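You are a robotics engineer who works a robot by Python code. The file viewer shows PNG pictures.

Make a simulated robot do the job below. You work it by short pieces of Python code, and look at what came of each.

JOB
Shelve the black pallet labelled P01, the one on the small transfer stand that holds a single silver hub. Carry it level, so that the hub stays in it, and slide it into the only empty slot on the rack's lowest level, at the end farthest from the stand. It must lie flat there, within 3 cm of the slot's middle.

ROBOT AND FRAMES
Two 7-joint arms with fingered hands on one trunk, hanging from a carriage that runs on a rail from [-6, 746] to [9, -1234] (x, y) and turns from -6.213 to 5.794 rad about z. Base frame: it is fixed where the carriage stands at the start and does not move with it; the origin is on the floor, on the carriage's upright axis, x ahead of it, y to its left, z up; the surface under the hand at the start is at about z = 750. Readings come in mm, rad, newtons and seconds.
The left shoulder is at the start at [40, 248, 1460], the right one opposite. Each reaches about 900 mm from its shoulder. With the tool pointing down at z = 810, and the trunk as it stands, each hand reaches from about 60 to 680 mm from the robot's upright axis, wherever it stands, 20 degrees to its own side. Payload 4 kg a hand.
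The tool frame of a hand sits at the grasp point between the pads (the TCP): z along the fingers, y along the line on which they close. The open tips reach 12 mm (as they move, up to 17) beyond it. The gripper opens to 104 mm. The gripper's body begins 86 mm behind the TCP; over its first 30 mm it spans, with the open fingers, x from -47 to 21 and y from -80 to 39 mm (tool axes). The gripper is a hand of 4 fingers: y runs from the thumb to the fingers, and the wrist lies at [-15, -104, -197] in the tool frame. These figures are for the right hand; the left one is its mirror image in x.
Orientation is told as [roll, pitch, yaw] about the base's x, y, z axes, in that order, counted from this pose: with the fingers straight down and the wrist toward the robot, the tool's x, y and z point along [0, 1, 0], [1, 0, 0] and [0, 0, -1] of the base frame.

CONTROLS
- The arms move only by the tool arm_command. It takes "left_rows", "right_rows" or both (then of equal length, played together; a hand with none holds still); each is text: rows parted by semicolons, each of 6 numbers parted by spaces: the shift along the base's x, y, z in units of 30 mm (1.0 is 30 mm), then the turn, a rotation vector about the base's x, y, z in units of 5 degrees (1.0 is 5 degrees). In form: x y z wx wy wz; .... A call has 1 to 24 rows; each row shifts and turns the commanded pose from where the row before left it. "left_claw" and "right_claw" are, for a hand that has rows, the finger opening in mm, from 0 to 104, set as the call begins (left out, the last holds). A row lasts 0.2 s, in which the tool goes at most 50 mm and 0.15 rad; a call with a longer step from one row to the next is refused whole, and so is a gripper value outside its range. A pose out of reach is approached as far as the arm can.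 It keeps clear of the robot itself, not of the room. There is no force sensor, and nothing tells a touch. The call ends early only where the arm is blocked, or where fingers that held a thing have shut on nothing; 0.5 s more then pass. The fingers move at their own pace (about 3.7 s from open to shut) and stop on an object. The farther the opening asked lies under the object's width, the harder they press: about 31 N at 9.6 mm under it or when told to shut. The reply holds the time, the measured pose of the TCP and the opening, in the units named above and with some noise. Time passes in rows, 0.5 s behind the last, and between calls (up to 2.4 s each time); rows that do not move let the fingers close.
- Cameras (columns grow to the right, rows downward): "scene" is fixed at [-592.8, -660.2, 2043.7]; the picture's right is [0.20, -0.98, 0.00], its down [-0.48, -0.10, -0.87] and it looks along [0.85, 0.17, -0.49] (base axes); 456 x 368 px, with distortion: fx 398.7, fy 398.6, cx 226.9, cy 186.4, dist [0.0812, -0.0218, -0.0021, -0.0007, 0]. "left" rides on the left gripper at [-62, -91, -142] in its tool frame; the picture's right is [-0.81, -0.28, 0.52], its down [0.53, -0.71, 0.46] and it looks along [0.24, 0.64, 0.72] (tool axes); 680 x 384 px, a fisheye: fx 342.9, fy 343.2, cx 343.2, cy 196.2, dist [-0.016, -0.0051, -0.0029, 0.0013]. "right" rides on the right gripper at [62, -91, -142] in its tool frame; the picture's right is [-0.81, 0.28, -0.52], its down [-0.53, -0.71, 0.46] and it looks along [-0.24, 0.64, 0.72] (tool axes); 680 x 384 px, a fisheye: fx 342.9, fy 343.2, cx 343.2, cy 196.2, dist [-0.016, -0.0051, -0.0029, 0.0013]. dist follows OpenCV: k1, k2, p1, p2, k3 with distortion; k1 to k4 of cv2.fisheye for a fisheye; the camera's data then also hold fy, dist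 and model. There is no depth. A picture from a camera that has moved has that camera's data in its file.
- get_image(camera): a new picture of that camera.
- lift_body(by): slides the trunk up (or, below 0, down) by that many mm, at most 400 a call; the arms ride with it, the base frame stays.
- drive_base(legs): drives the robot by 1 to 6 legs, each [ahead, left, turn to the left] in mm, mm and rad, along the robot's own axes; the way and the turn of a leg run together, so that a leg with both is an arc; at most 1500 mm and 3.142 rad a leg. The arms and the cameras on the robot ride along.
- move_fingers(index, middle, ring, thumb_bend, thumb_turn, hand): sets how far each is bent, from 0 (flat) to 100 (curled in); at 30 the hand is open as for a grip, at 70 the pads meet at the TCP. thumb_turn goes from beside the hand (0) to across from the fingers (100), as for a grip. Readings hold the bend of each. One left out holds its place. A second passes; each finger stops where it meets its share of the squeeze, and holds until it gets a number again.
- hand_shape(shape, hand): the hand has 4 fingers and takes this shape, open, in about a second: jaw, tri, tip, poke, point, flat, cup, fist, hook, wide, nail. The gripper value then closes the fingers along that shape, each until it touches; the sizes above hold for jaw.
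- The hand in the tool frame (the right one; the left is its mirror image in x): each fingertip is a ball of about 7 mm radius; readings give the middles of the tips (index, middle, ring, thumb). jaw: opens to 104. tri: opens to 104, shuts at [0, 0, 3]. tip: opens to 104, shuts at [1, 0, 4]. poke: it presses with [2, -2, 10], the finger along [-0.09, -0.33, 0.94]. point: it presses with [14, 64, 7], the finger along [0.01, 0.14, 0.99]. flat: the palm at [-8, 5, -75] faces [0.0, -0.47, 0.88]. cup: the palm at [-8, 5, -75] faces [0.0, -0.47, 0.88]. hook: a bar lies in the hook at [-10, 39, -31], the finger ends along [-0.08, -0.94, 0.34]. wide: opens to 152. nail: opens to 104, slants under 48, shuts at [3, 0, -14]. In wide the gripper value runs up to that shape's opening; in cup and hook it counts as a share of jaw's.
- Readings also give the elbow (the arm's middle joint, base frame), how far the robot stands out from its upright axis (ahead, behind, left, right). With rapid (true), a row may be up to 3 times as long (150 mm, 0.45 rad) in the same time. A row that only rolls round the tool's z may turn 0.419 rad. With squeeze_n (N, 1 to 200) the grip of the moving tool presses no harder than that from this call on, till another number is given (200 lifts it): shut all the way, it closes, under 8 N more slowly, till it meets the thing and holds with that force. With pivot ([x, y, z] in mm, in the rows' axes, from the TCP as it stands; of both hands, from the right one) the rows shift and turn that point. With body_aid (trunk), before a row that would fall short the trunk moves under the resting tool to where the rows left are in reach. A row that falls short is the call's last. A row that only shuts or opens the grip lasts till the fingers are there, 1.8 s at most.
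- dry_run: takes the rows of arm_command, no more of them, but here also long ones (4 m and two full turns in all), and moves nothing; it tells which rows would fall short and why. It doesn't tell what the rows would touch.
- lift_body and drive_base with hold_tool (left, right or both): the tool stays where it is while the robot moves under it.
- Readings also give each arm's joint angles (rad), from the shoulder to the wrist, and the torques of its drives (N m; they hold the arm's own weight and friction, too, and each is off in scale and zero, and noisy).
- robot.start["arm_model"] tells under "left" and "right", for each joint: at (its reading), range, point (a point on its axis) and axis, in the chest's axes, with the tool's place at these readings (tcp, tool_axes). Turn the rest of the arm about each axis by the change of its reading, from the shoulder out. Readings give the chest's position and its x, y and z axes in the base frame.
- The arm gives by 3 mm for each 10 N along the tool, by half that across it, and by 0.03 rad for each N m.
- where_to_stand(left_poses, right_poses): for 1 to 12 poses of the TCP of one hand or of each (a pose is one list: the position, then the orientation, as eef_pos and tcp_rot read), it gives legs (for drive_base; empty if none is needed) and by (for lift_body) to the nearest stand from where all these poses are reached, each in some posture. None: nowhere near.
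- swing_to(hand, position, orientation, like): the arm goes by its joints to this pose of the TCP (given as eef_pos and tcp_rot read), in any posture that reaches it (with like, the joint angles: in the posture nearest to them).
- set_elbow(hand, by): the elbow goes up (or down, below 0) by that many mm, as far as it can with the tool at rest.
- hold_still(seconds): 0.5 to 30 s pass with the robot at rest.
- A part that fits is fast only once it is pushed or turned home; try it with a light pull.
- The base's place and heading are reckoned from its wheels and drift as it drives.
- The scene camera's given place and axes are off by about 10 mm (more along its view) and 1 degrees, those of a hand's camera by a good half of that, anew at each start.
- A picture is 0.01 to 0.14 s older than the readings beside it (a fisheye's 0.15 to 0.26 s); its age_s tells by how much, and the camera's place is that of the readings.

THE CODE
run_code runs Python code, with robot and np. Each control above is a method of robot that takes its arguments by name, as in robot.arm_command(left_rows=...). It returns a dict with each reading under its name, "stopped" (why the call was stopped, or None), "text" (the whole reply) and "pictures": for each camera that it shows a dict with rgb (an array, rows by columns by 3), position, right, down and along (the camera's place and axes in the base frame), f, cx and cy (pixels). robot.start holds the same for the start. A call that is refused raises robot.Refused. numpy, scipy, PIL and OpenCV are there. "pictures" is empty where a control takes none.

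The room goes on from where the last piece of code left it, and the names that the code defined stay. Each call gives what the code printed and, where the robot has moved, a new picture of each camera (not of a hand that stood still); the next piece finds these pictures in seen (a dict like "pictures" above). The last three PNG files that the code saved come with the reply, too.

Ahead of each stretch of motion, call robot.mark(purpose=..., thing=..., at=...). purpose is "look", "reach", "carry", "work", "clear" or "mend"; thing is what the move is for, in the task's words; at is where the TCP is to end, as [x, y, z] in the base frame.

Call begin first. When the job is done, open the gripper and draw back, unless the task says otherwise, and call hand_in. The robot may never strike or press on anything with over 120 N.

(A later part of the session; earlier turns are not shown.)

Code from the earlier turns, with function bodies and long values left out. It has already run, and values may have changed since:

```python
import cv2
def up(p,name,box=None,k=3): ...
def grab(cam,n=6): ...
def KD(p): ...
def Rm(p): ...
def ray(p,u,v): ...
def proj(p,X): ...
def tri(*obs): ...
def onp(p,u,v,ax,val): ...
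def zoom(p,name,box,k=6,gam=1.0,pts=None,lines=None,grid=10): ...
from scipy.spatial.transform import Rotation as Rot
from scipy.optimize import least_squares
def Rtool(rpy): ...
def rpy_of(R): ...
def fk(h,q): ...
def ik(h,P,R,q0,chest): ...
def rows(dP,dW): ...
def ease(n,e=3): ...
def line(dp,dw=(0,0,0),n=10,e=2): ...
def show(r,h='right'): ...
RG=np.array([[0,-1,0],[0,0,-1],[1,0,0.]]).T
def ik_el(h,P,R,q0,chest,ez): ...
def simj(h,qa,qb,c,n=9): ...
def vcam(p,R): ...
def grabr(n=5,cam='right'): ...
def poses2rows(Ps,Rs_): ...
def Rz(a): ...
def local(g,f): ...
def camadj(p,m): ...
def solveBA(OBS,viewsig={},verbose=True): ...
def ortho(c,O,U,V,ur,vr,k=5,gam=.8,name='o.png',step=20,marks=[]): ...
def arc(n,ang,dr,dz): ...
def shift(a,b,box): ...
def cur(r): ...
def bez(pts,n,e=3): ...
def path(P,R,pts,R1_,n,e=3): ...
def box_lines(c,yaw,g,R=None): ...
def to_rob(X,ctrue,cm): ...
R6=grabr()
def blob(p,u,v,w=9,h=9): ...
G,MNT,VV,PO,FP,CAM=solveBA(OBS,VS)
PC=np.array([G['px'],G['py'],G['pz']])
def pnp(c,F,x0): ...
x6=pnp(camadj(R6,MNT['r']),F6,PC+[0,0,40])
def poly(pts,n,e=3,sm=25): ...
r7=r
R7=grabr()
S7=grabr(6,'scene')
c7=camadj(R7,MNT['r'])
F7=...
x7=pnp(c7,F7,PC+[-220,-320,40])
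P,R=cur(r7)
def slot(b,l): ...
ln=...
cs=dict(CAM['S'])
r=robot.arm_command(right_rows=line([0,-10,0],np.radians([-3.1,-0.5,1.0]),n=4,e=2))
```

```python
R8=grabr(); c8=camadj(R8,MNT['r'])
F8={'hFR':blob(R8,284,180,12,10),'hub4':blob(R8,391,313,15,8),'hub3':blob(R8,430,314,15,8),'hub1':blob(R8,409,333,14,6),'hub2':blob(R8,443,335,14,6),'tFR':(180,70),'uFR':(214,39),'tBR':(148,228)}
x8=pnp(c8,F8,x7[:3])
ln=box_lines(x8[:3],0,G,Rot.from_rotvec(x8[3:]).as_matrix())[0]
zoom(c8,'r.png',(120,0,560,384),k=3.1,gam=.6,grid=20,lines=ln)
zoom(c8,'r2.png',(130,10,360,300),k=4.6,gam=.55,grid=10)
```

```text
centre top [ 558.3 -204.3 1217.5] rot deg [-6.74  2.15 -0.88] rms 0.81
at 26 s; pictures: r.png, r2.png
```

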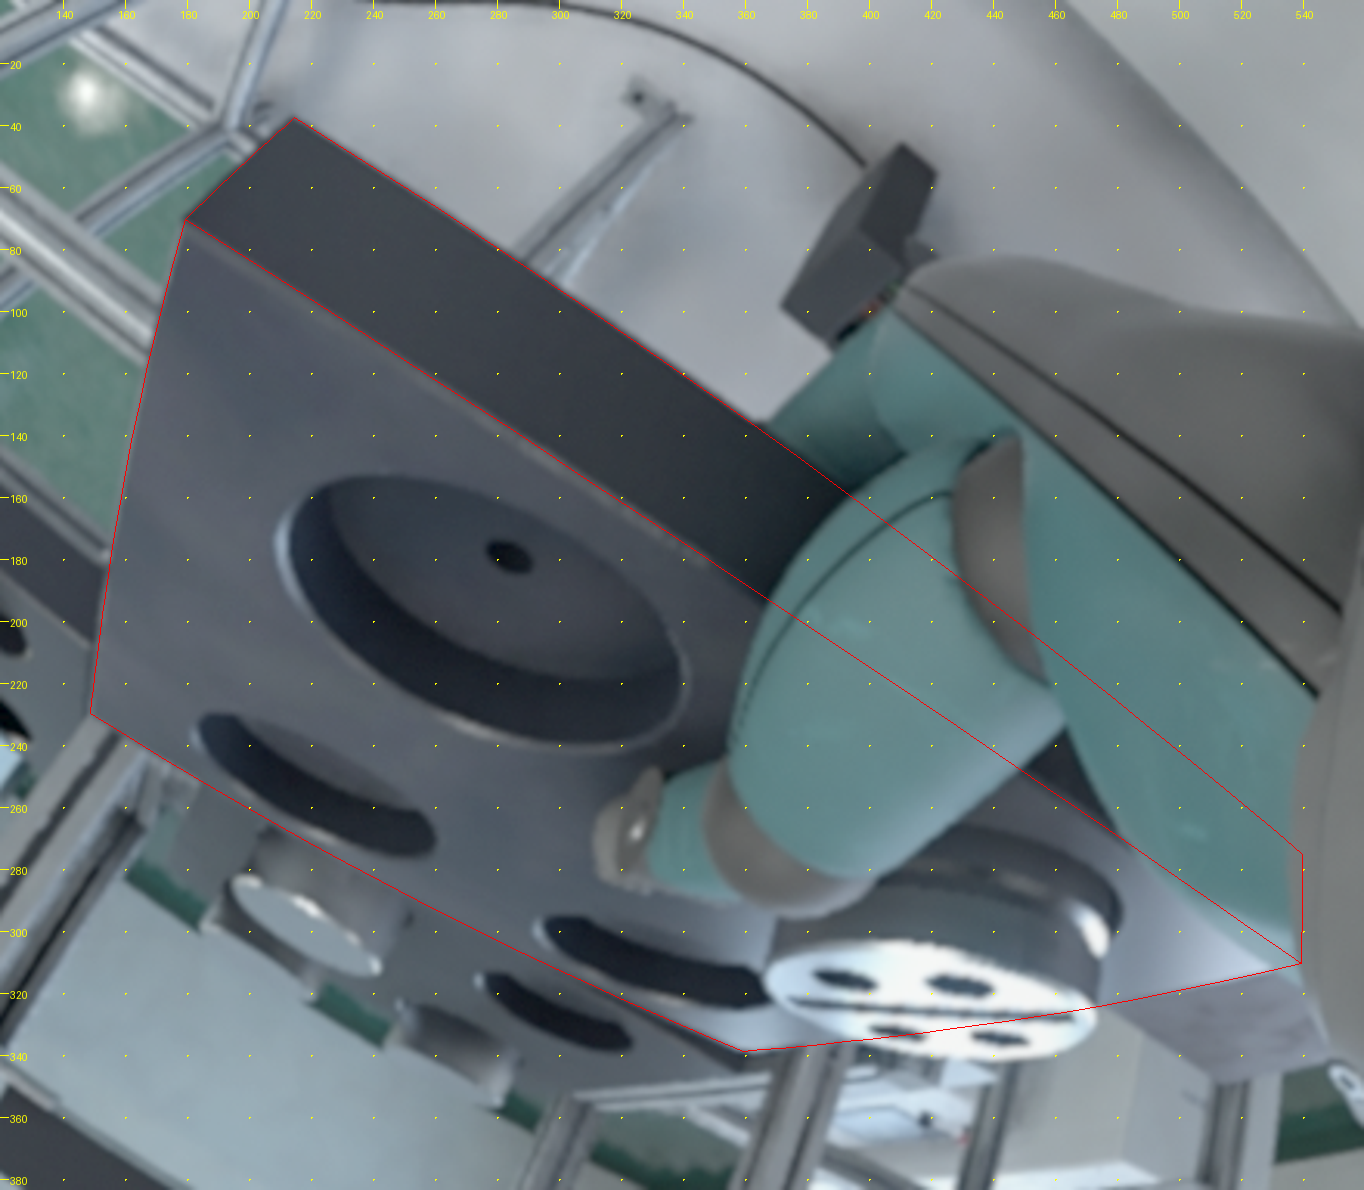

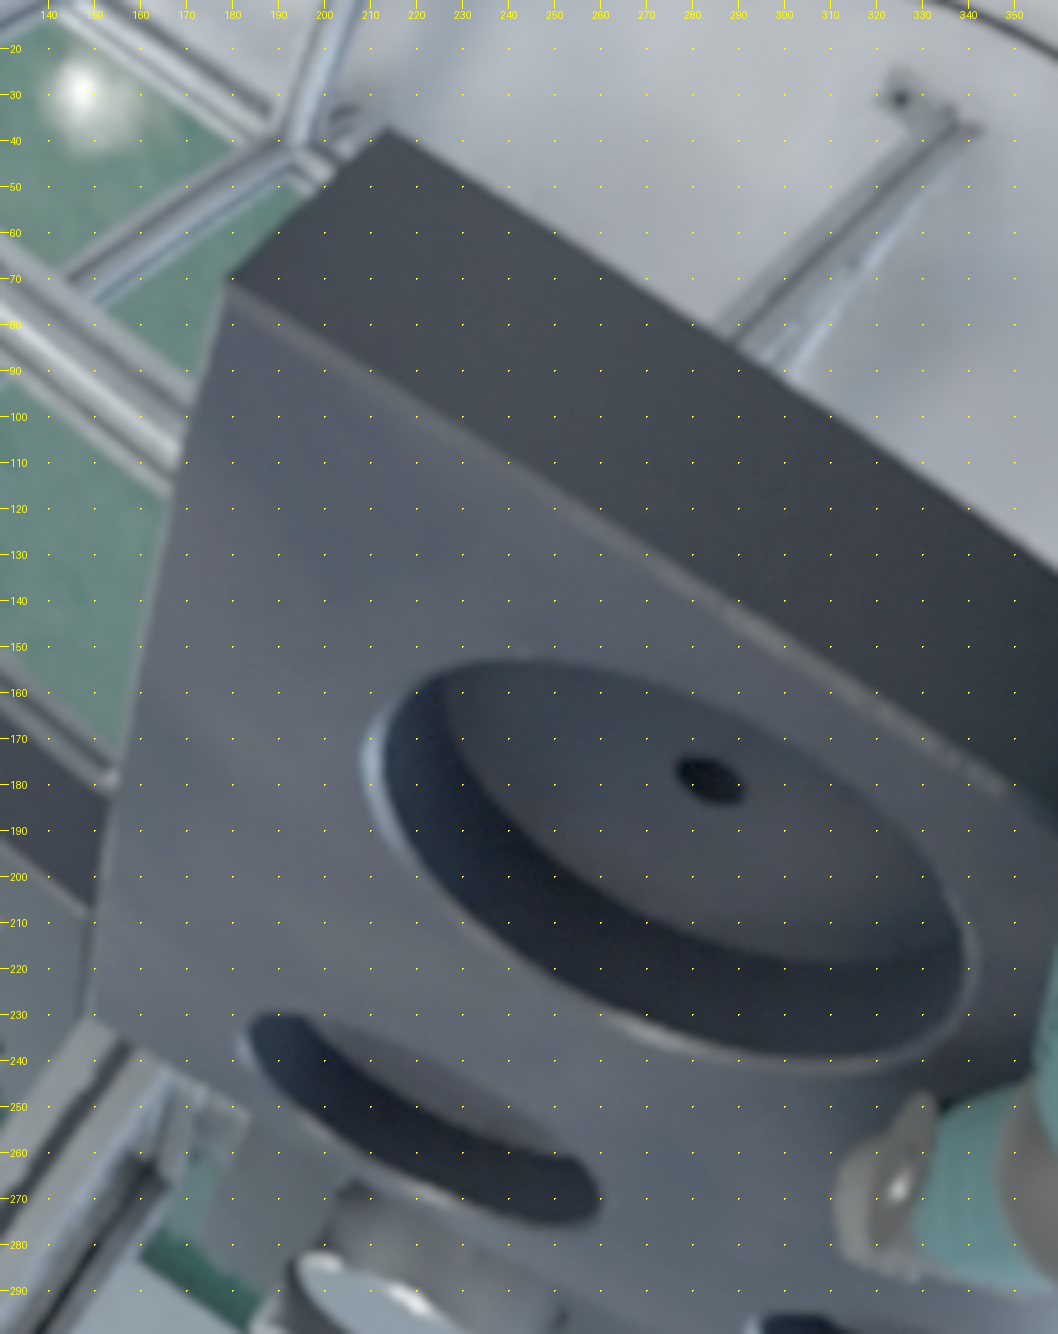

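```python
r=robot.arm_command(right_rows=line([0,-8,0],np.radians([4.8,-1.8,1.0]),n=6,e=3)); show(r); r9=r
R9=grabr(); c9=camadj(R9,MNT['r'])
def edgefit(c,x0,iters=4,name=None):
    g=cv2.GaussianBlur(c['rgb'].astype(np.float32),(0,0),0.8)
    from scipy.ndimage import map_coordinates
    gl=np.log(g.mean(2)+5)
    segs=[]
    f=lambda n:np.array(local(G,n),float)
    for a,b,t0,t1 in [('uFR','uFL',.02,.33),('tFR','tBR',.02,.97),('tFR','uFR',.15,.85)]:
        for t in np.linspace(t0,t1,20 if a!='tFR' or b!='uFR' else 6): segs.append((f(a)+(f(b)-f(a))*t,(f(b)-f(a))/np.linalg.norm(f(b)-f(a)),0))
    for n_,angs in [('pFR',range(-130,60,10)),('pBR',range(-100,110,12)),('pBL',range(-80,60,12))]:
        for a in np.radians(list(angs)): segs.append((f(n_)+RP*np.array([np.cos(a),np.sin(a),0])+[0,0,-.5],np.array([-np.sin(a),np.cos(a),0]),1))
    L=np.array([s[0] for s in segs]);T=np.array([s[1] for s in segs]); x=np.array(x0,float)
    for it in range(iters):
        Rr=Rot.from_rotvec(x[3:]); U=proj(c,x[:3]+Rr.apply(L)); d=proj(c,x[:3]+Rr.apply(L+T))-U; N=np.c_[-d[:,1],d[:,0]]/np.linalg.norm(d,axis=1)[:,None]
        w=[8,5,3,2][min(it,3)]; ts=np.arange(-w,w+.01,.25); Q=U[:,None]+N[:,None]*ts[None,:,None]
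        v=map_coordinates(gl,[Q[...,1],Q[...,0]],order=3,mode='nearest'); tg=U+N*ts[np.abs(np.gradient(v,axis=1)).argmax(1)][:,None]
        s=least_squares(lambda y:((proj(c,y[:3]+Rot.from_rotvec(y[3:]).apply(L))-tg)*N).sum(1),x,loss='cauchy',f_scale=w/4,x_scale=[1,1,1,.01,.01,.01]); x=s.x
    print('edge: centre',x[:3].round(1),'rot',np.degrees(x[3:]).round(2),'med',np.median(np.abs(s.fun)).round(2))
    if name: zoom(c,name,(100,0,560,384),k=3,gam=.6,grid=20,pts=x[:3]+Rot.from_rotvec(x[3:]).apply(L))
    return x
for RP in (26,26.5,27,27.5,28): print(RP,end=' '); edgefit(c7,x7)
```

```text
stopped None
t 28.1
right_eef_pos [529.2, -216.8, 1210.6]
right_tcp_rot [-2.946, 1.501, 0.247]
right_opening 16.4
right_bend [62.0, 63.0, 63.0, 63.0, 100.0]
right_fingertips [[4.4, 17.0, 4.5], [-10.8, 17.5, 3.0], [-27.8, 17.1, -0.9], [-0.5, -15.0, 3.3]]
right_joint angles [1.016, 1.421, -1.52, 2.297, 0.098, -0.829, -1.658]
right_joint torques [14.61, 4.84, 15.06, 3.46, -2.97, 0.26, 0.62]
right_elbow [110.9, -462.5, 1417.9]
robot x, y, heading [-3.7, 100.5, 0.001]
chest position [-1.6, 101.0, 1461.4]
stands out [546.0, 94.0, 1019.0, 634.0]
26 edge: centre [ 556.6 -195.2 1219.7] rot [ 2.31  1.8  -1.24] med 0.35
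26.5 edge: centre [ 556.5 -194.9 1219.7] rot [ 2.14  2.02 -1.37] med 0.41
27 edge: centre [ 557.5 -195.7 1218.8] rot [ 2.4   1.62 -1.21] med 0.34
27.5 edge: centre [ 557.7 -195.8 1218.5] rot [ 2.33  1.6  -1.24] med 0.32
28 edge: centre [ 558.3 -196.2 1218. ] rot [ 2.52  1.45 -1.17] med 0.28
at 28 s; pictures: scene, right
```

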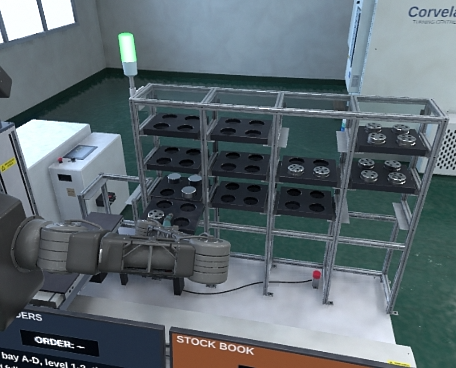

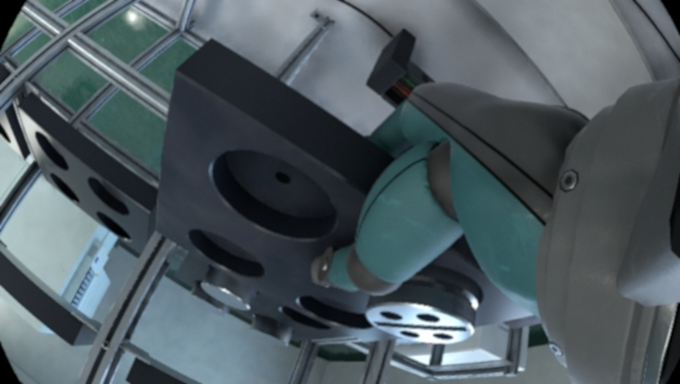

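```python
RP=28
R9=grabr(); c9=camadj(R9,MNT['r'])
def track(pa,pb,F,w=9,s=22):
    A=cv2.cvtColor(pa['rgb'],cv2.COLOR_RGB2GRAY);B=cv2.cvtColor(pb['rgb'],cv2.COLOR_RGB2GRAY);o={}
    for k,(u,v) in F.items():
        if k[0]!='h': continue
        u=int(round(u));v=int(round(v)); ww=22; hh=12
        t=A[v-hh:v+hh+1,u-ww:u+ww+1]; m=cv2.matchTemplate(B[v-hh-12:v+hh+13,u-ww-14:u+ww+15],t,cv2.TM_CCOEFF_NORMED); j,i=cv2.minMaxLoc(m)[3]
        o[k]=blob(pb,u+j-14,v+i-12,*((12,10) if k=='hFR' else (15,8) if k in('hub3','hub4') else (14,5)))
    return o
F9=track(R8,R9,F8); F9.update({'tFR':(176,70),'uFR':(212,39),'tBR':(154,228)})
x9=pnp(c9,F9,x8[:3]); x9e=edgefit(c9,x9,name='r.png'); edgefit(c8,x8); edgefit(camadj(R6,MNT['r']),x6)
P,R=cur(r9); print(np.degrees(Rot.from_matrix(R@RG.T).as_rotvec()))
for n_ in ['tBL','tBR']: print(n_,(x9[:3]+Rot.from_rotvec(x9[3:]).apply(local(G,n_))).round(1))
```

```text
centre top [ 558.2 -212.1 1219.1] rot deg [-0.73  0.85  1.96] rms 0.62
edge: centre [ 557.  -211.8 1219.8] rot [-0.98  1.22  1.81] med 0.27
edge: centre [ 557.  -204.2 1218.2] rot [-7.3   2.77 -1.37] med 0.33
edge: centre [ 774.3  117.2 1212.8] rot [0.66 2.14 0.13] med 0.47
[ 0.87786289 -3.90194292  2.94422806]
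tBL [ 643.  -107.  1216.5]
tBR [ 650.  -311.2 1219. ]
at 28 s; pictures: r.png
```

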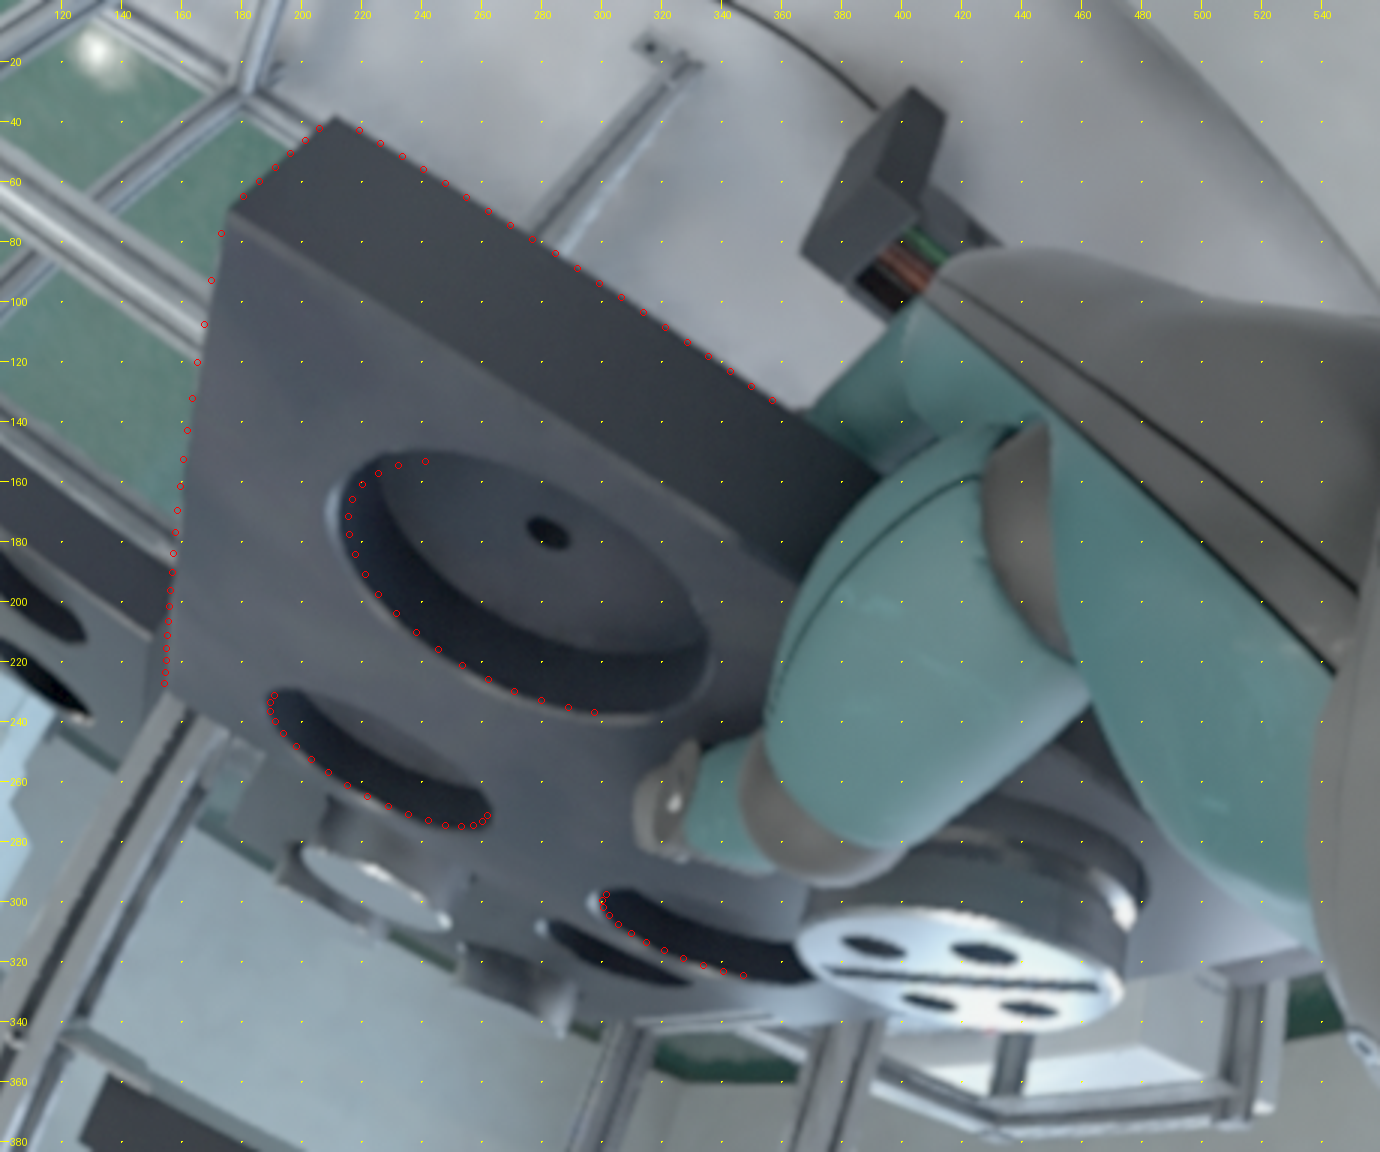

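```python
robot.mark(purpose="carry",thing="black pallet P01",at=[761,-944,1185])
r=robot.drive_base(legs=[[0,-726,0]]); show(r); r10=r; print(r['text'][:300])
```

```text
stopped None
t 32.0
right_eef_pos [537.5, -921.1, 1210.0]
right_tcp_rot [-2.938, 1.502, 0.264]
right_opening 16.5
right_bend [61.0, 63.0, 63.0, 63.0, 100.0]
right_fingertips [[7.1, 18.1, 3.9], [-10.8, 17.5, 3.0], [-28.0, 15.9, 0.1], [1.0, -15.7, 3.1]]
right_joint angles [1.014, 1.421, -1.52, 2.297, 0.096, -0.827, -1.656]
right_joint torques [13.16, 4.51, 15.02, 3.8, -3.1, 0.27, 0.67]
right_elbow [120.1, -1174.5, 1419.6]
robot x, y, heading [7.3, -607.9, 0.011]
chest position [5.1, -607.6, 1461.2]
stands out [546.0, 94.0, 1020.0, 634.0]
t: 32.0
left_eef_pos: [190.2, 346.1, 1506.3]
left_tcp_rot: [0.004, -0.527, 1.334]
left_opening: 103.8
left_shape: jaw
left_bend: [30.0, 30.0, 30.0, 30.0, 97.0]
left_fingertips: [[-5.9, 57.4, 2.2], [10.3, 58.9, 3.9], [27.4, 60.6, -0.3], [0.4, -60.3, 1.7]]
left_joint angles: [0.202, 1.131, 1.223, 1.40
at 32 s; pictures: scene, right, left
```

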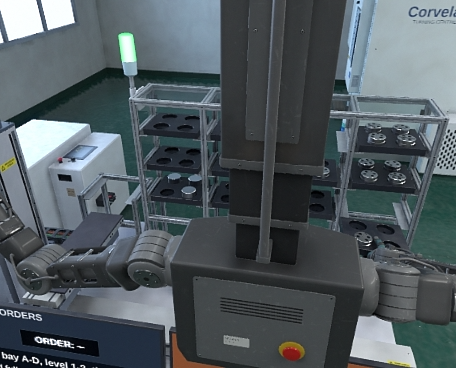

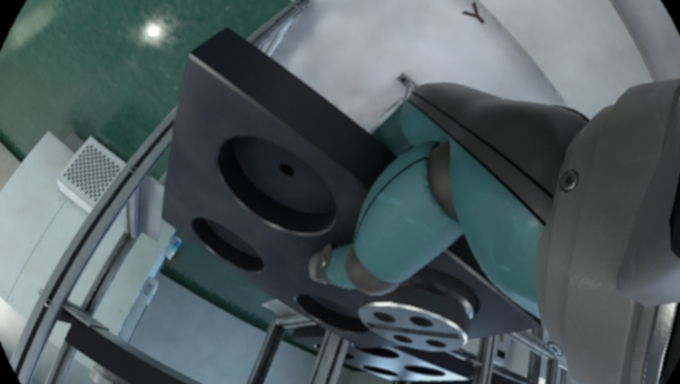

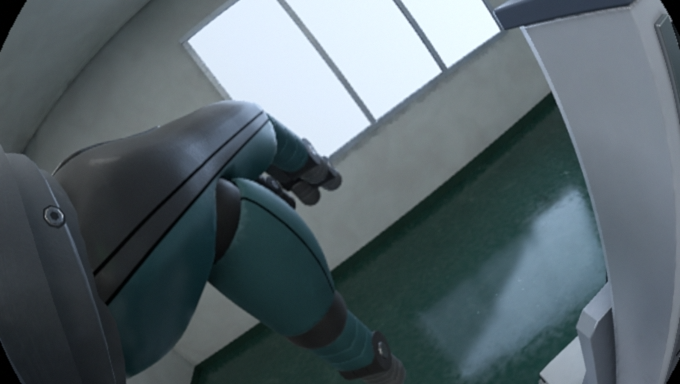

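```python
R10=grabr(6); S10=grabr(6,'scene'); c10=camadj(R10,MNT['r'])
F10=track(R7,R10,F7); F10.update({'tFR':(191,52),'uFR':(228,27),'tBR':(161,218)})
x10=pnp(c10,F10,x9[:3]+[0,-700,0]); x10e=edgefit(c10,x10)
def rackpt(b,l,v): return slot(b,l)+Rz(G['ryaw'])@np.array(v,float)
def racklines():
    ln=box_lines(slot(3,1),G['ryaw'],G)[0]+box_lines(slot(2,0),G['ryaw'],G)[0]
    for l in (0,1):
        for sy in (1,-1):
            a=[G['lf'],sy*G['li'],-G['T']];b=[G['lb'],sy*G['li'],-G['T']]
            ln+=[(rackpt(3,l,a),rackpt(3,l,b)),(rackpt(3,l,a),rackpt(3,l,[G['lf'],sy*118,-G['T']])),(rackpt(3,l,b),rackpt(3,l,[G['lb'],sy*118,-G['T']]))]
    return ln
scr=Rz(G['ryaw']).T@(FP['scr']-slot(0,1)); print(scr)
SC=[rackpt(b,l,scr) for b in (3,4) for l in (0,1)]
zoom(c10,'r.png',(0,0,560,384),k=2.5,gam=.6,grid=20,lines=racklines()+box_lines(x10[:3],0,G,Rot.from_rotvec(x10[3:]).as_matrix())[0],pts=SC)
zoom(c10,'r2.png',(20,140,220,384),k=5.5,gam=.6,grid=10)
zoom(c10,'r3.png',(200,260,420,384),k=6.2,gam=.6,grid=10)
```

```text
centre top [ 565.7 -917.8 1218.4] rot deg [5.23 0.8  2.92] rms 0.38
edge: centre [ 564.5 -917.5 1218.7] rot [4.7  2.01 2.61] med 0.31
[-101.02474698  127.41084632  -19.52164739]
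at 32 s; pictures: r.png, r2.png, r3.png
```

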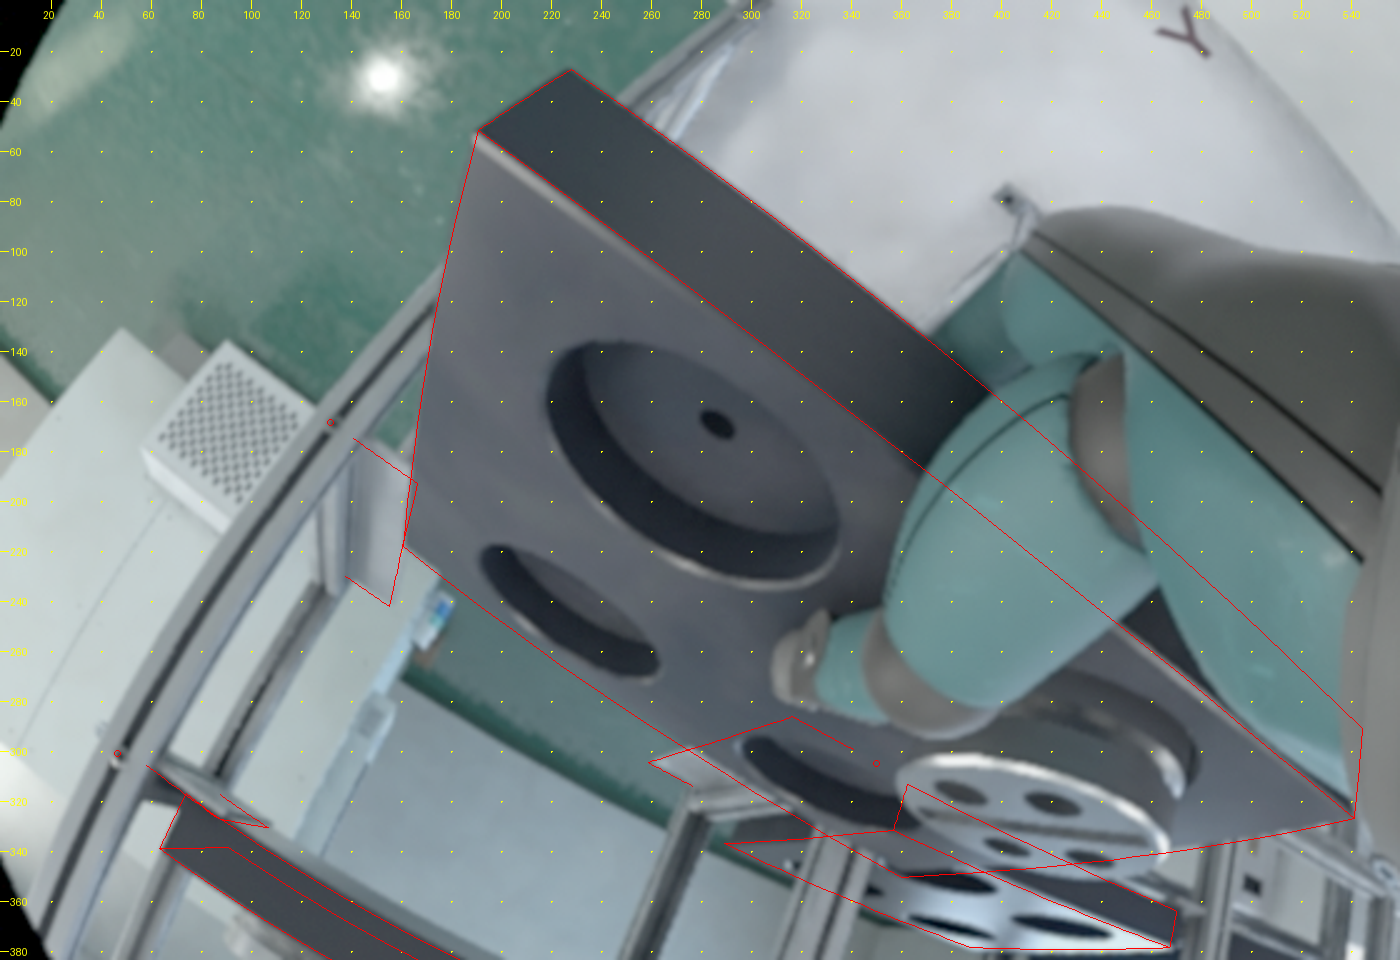

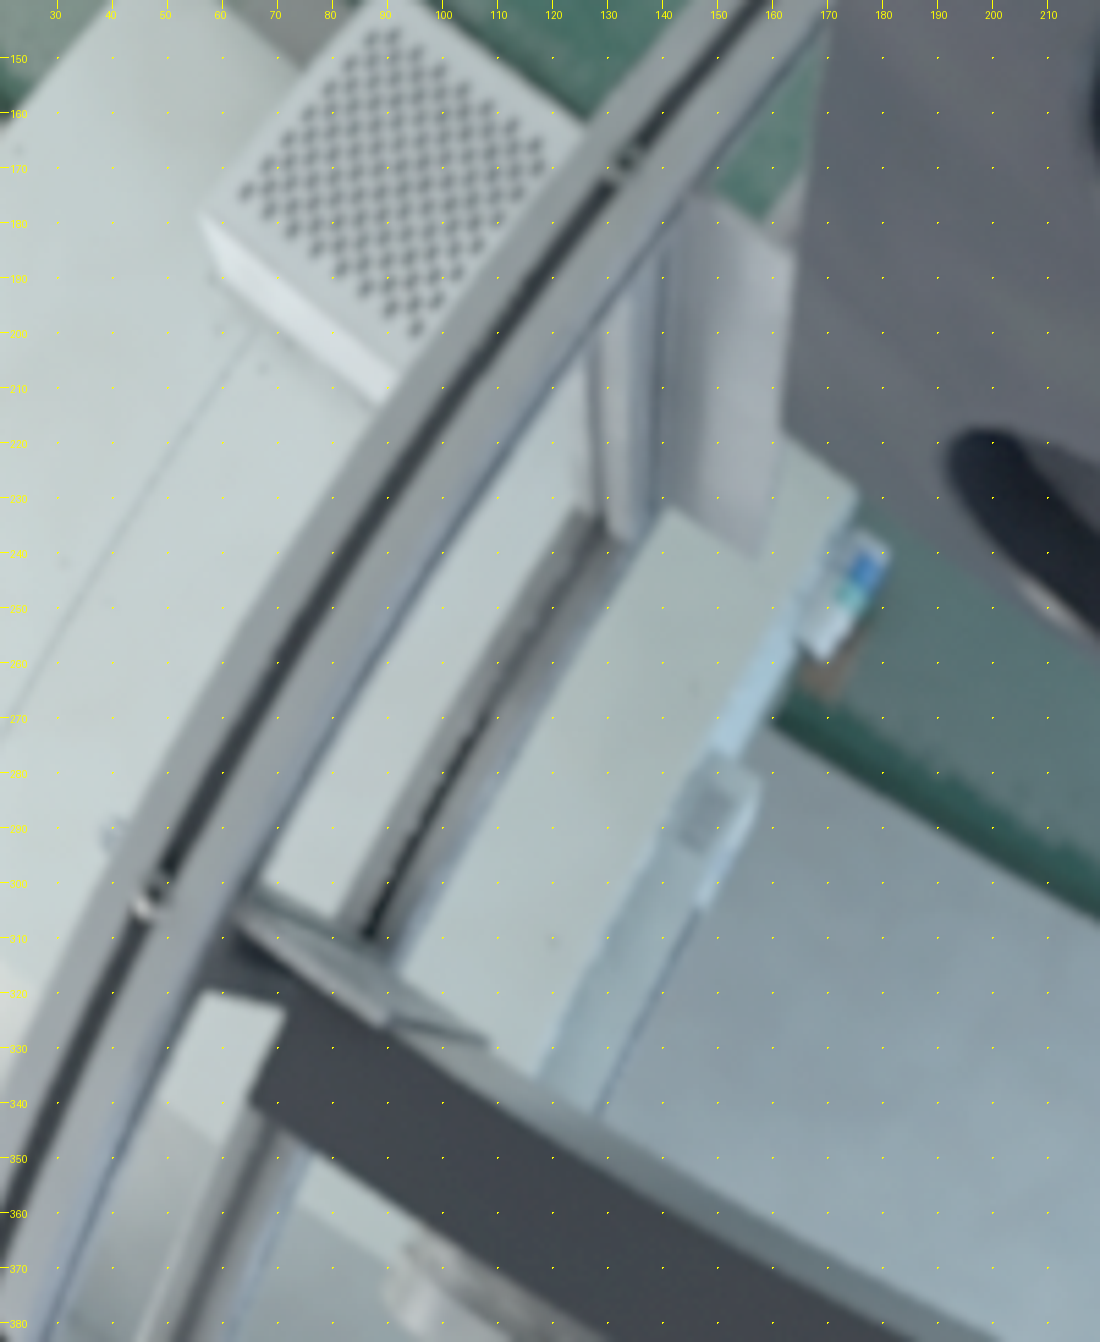

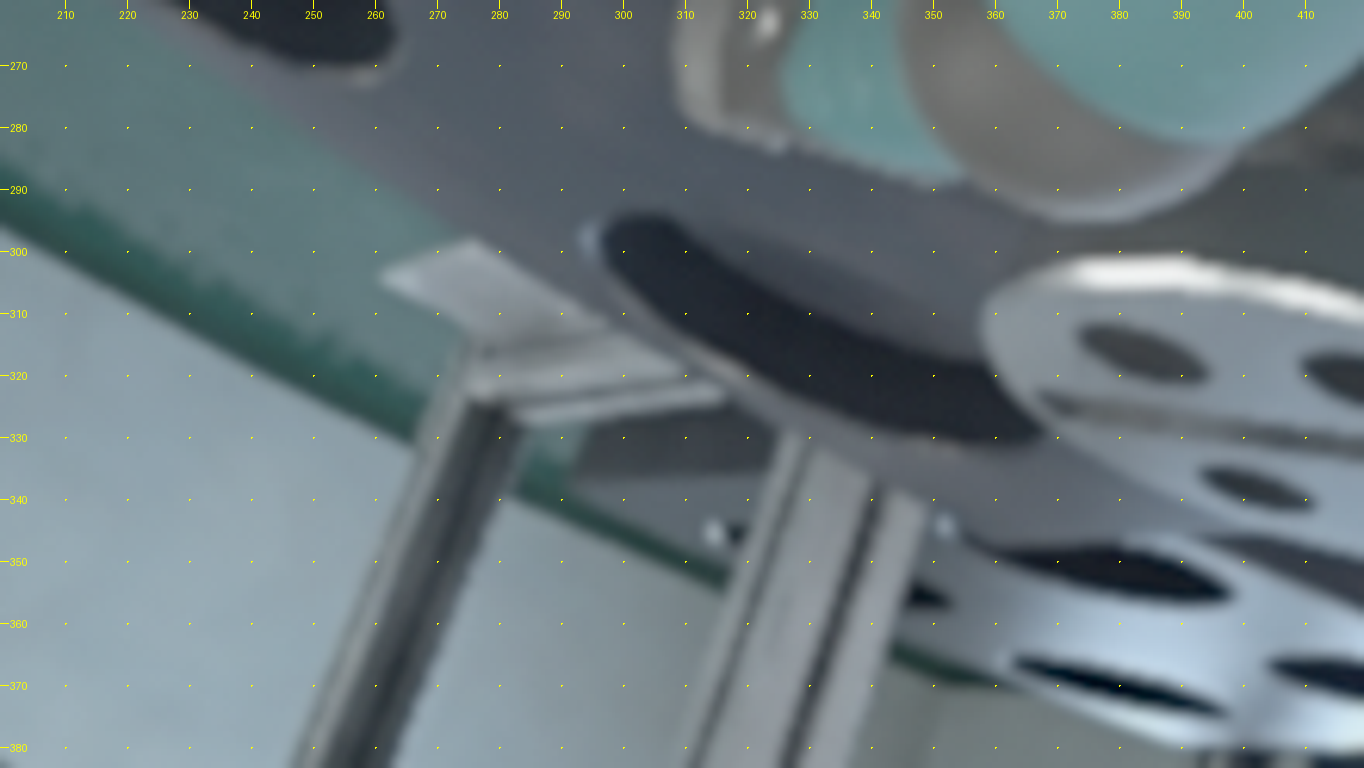

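```python
T=G['T']
RF=[(rackpt(3,0,[G['lb'],-G['li'],-T]),(157,241.5)),(rackpt(3,0,[G['lb'],G['li'],-T]),(260,304)),(rackpt(4,0,scr),(133.5,168.5)),(rackpt(4,1,scr),(47.5,302)),(rackpt(3,1,[G['lf'],-G['li'],-T]),(89.5,326.5)),(rackpt(3,1,[G['lb'],-G['li'],-T]),(108,331)),(rackpt(3,1,local(G,'tFR')),(64.5,339.5)),(rackpt(2,0,local(G,'tBR')),(290,338))]
SL=slot(3,0)
def rackfit(c,RF):
    X=np.array([a for a,b in RF]);U=np.array([b for a,b in RF])
    s=least_squares(lambda x:np.r_[(proj(c,SL+x[:3]+Rot.from_rotvec(x[3:]).apply(X-SL))-U).ravel()/.8,x[3:]/[.005,.005,.012]],np.zeros(6),x_scale=[1,1,1,.01,.01,.01])
    print('slot',(SL+s.x[:3]).round(1),np.degrees(s.x[3:]+[0,0,G['ryaw']]).round(2),s.fun.round(1)); return s.x
dx=rackfit(c10,RF)
print('bar',onp(CAM['S'],370,240,0,709),onp(CAM['S'],370,245.5,0,689),onp(CAM['R2'],200,109,0,705))
print('left post inner',onp(c10,319.5,384,0,689),onp(c10,309.5,384,0,709),'right post inner',onp(c10,100,240,0,709))
print(x10[:3]+Rot.from_rotvec(x10[3:]).apply([local(G,'tBL'),local(G,'tBR')]))
```

```text
slot [ 789.2 -938.7 1194. ] [0.05 0.01 0.22] [-0.5  0.7 -0.   0.7  0.1 -0.   0.4 -0.9 -0.9  1.2 -0.3 -0.4  0.6 -0.1
  0.6 -1.1  0.2  0.  -0.2]
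bar [ 709.  -941.9 1093.3] [ 689.  -941.8 1082.6] [ 705.  -146.7 1097.5]
left post inner [ 689.  -817.5 1265. ] [ 709.  -817.1 1266.8] right post inner [  709.  -1058.4  1243.4]
[[  648.84317544  -811.67831807  1226.69184659]
 [  659.1234309  -1014.88907633  1208.0162677 ]]
at 32 s; pictures: none, as the robot has not moved
```

```python
P,R=cur(r10)
n=22
dy=np.r_[ease(7,3),np.zeros(n-7)]*-19.5
dxx=np.r_[np.zeros(4),ease(n-4,6)]*219
dz=ease(n,3)*-4
ws=np.r_[ease(7,3),np.zeros(n-7)]
print(np.cumsum(dxx).round(),np.cumsum(dy).round())
robot.mark(purpose="carry",thing="black pallet P01",at=[759,-941,1185])
r=robot.arm_command(right_rows=rows(np.c_[dxx,dy,dz],np.outer(ws,np.radians([-3.2,-0.8,-2.4])))); show(r); r11=r
```

```text
[  0.   0.   0.   0.   3.   8.  16.  26.  39.  55.  73.  91. 110. 128.
 146. 164. 180. 193. 203. 211. 216. 219.] [ -1.  -4.  -7. -12. -16. -18. -20. -20. -20. -20. -20. -20. -20. -20.
 -20. -20. -20. -20. -20. -20. -20. -20.]
stopped None
t 36.9
right_eef_pos [756.4, -939.9, 1205.2]
right_tcp_rot [2.655, 1.485, -0.463]
right_opening 16.1
right_bend [63.0, 63.0, 62.0, 63.0, 100.0]
right_fingertips [[8.9, 15.7, 3.7], [-10.8, 17.5, 3.0], [-26.9, 16.4, 1.3], [-0.8, -17.3, 2.8]]
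right_joint angles [1.21, 0.925, -1.508, 1.503, 0.435, -0.646, -2.009]
right_joint torques [24.12, 1.53, 17.04, 2.17, -2.35, 1.51, 0.6]
right_elbow [255.1, -1098.0, 1384.3]
robot x, y, heading [7.3, -608.3, 0.011]
chest position [3.8, -608.5, 1461.2]
stands out [763.0, 94.0, 1019.0, 558.0]
at 37 s; pictures: scene, right
```

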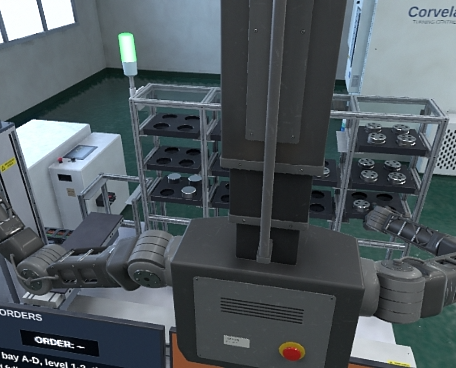

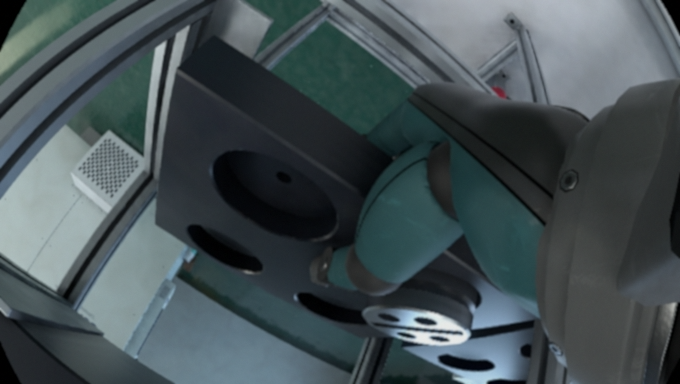

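```python
R11=grabr(6); c11=camadj(R11,MNT['r'])
F11=track(R9,R11,F9); F11.update({'tFR':(177,69),'uFR':(213,37),'tBR':(154,223)})
x11=pnp(c11,F11,x10[:3]+[220,-20,0]); x11e=edgefit(c11,x11)
zoom(c11,'r.png',(0,0,560,384),k=2.5,gam=.6,grid=20,lines=[(a+dx[:3],b+dx[:3]) for a,b in racklines()]+box_lines(x11[:3],0,G,Rot.from_rotvec(x11[3:]).as_matrix())[0])
zoom(c11,'r2.png',(130,0,330,240),k=5.5,gam=.6,grid=10)
```

```text
centre top [ 785.6 -938.3 1214.5] rot deg [-3.06  1.52 -0.61] rms 0.47
edge: centre [ 780.7 -939.2 1217.1] rot [-3.46  2.79 -0.6 ] med 0.47
at 37 s; pictures: r.png, r2.png
```

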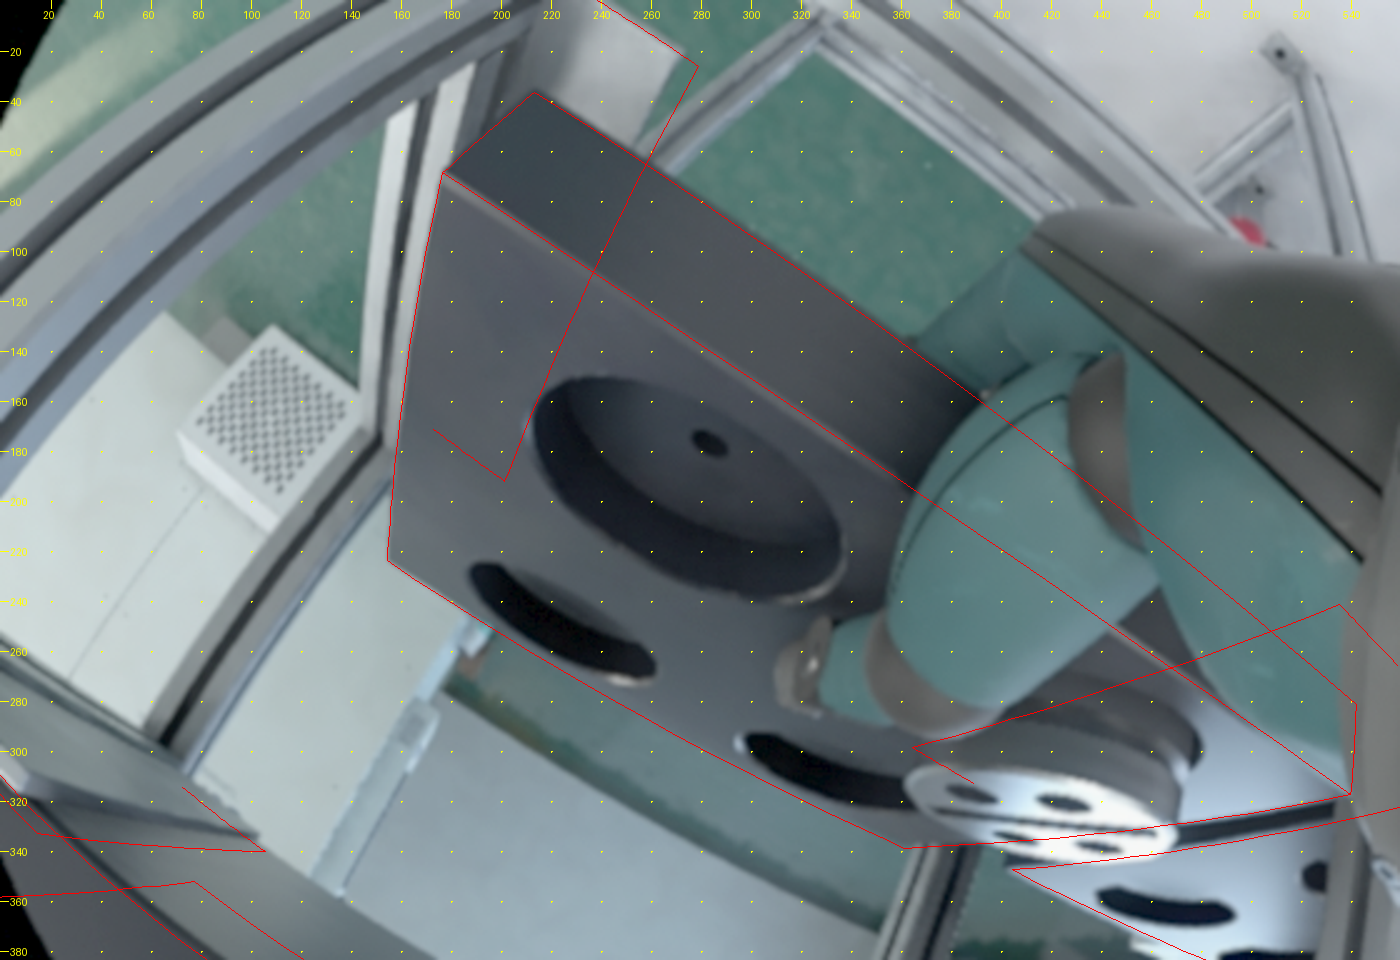

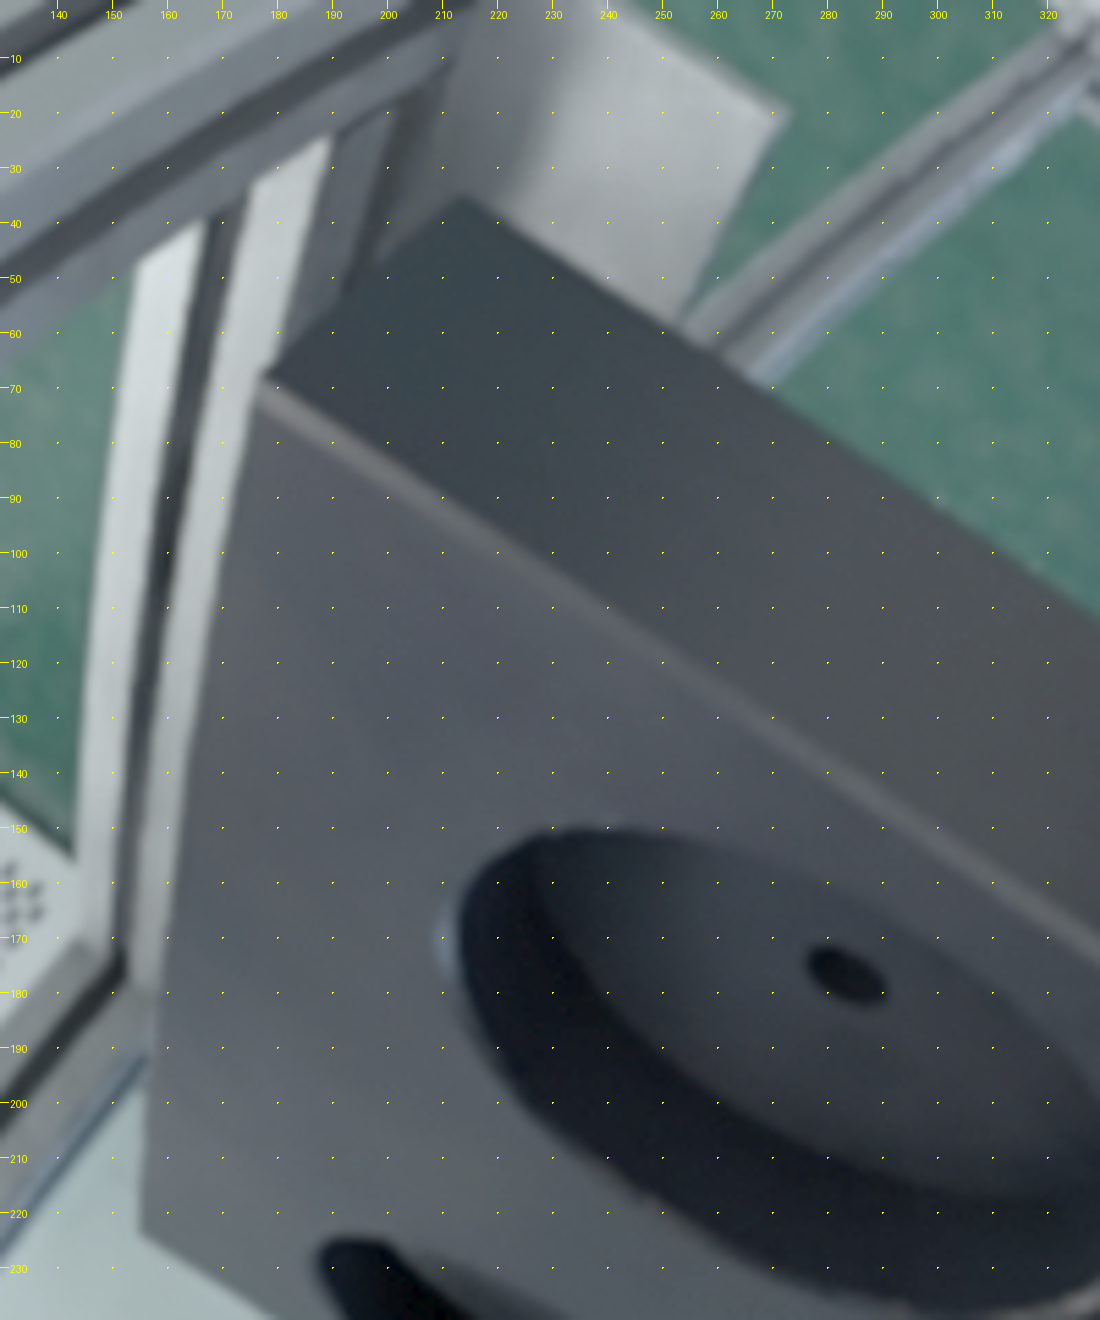

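```python
dx11=rackfit(c11,[(rackpt(3,0,[G['lf'],-G['li'],-T]),(271,23)),(rackpt(3,1,[G['lb'],-G['li'],-T-2]),(102,335)),(rackpt(3,1,[G['lf'],-G['li'],-T]),(9,318)),(rackpt(2,0,local(G,'tBR')),(402,346))])
r=robot.arm_command(right_rows=line([1.5,-2,-22],np.radians([1.8,-0.6,0.7]),n=8,e=4)); show(r); r12=r
```

```text
slot [ 791.  -942.5 1192.9] [-0.06 -0.33  0.51] [ 0.4  0.4  2.  -0.4 -1.   0.1 -1.1 -0.5 -0.2 -1.1  0.2]
stopped None
t 38.7
right_eef_pos [756.8, -941.6, 1184.9]
right_tcp_rot [2.95, 1.475, -0.16]
right_opening 17.9
right_bend [63.0, 64.0, 63.0, 62.0, 100.0]
right_fingertips [[1.9, 17.0, 3.4], [-9.5, 17.4, 3.2], [-28.6, 15.6, 0.3], [-0.7, -16.7, 2.8]]
right_joint angles [1.157, 0.913, -1.494, 1.466, 0.363, -0.585, -1.95]
right_joint torques [20.49, 3.95, 14.92, 0.8, -1.63, 0.86, 0.97]
right_elbow [256.7, -1094.0, 1372.3]
robot x, y, heading [7.3, -608.3, 0.011]
chest position [4.0, -608.6, 1461.3]
stands out [764.0, 94.0, 1019.0, 556.0]
at 39 s; pictures: scene, right
```

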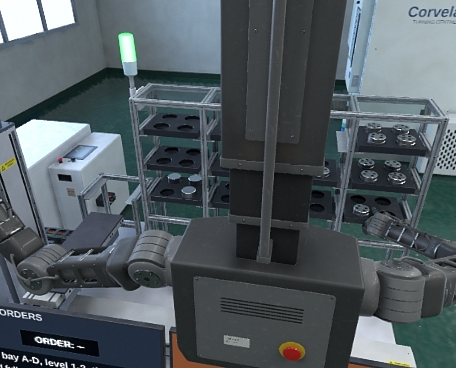

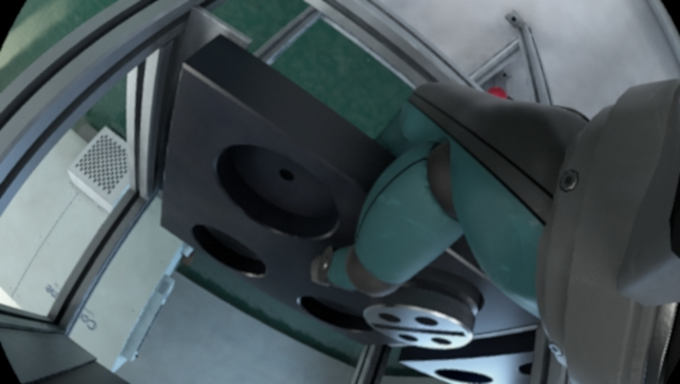

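```python
R12=grabr(6); c12=camadj(R12,MNT['r'])
F12=track(R11,R12,F11); F12.update({'tFR':(183.5,62),'uFR':(220.5,34),'tBR':(160,224)})
x12=pnp(c12,F12,x11[:3]); x12e=edgefit(c12,x12)
zoom(c12,'r.png',(100,0,560,384),k=3,gam=.6,grid=20,lines=[(a+dx11[:3],b+dx11[:3]) for a,b in racklines()]+box_lines(x12[:3],0,G,Rot.from_rotvec(x12[3:]).as_matrix())[0])
```

```text
centre top [ 785.1 -938.1 1194.6] rot deg [ 0.66 -0.5   1.42] rms 0.3
edge: centre [ 783.7 -938.2 1195.1] rot [-0.03 -0.23  1.12] med 0.37
at 39 s; pictures: r.png
```

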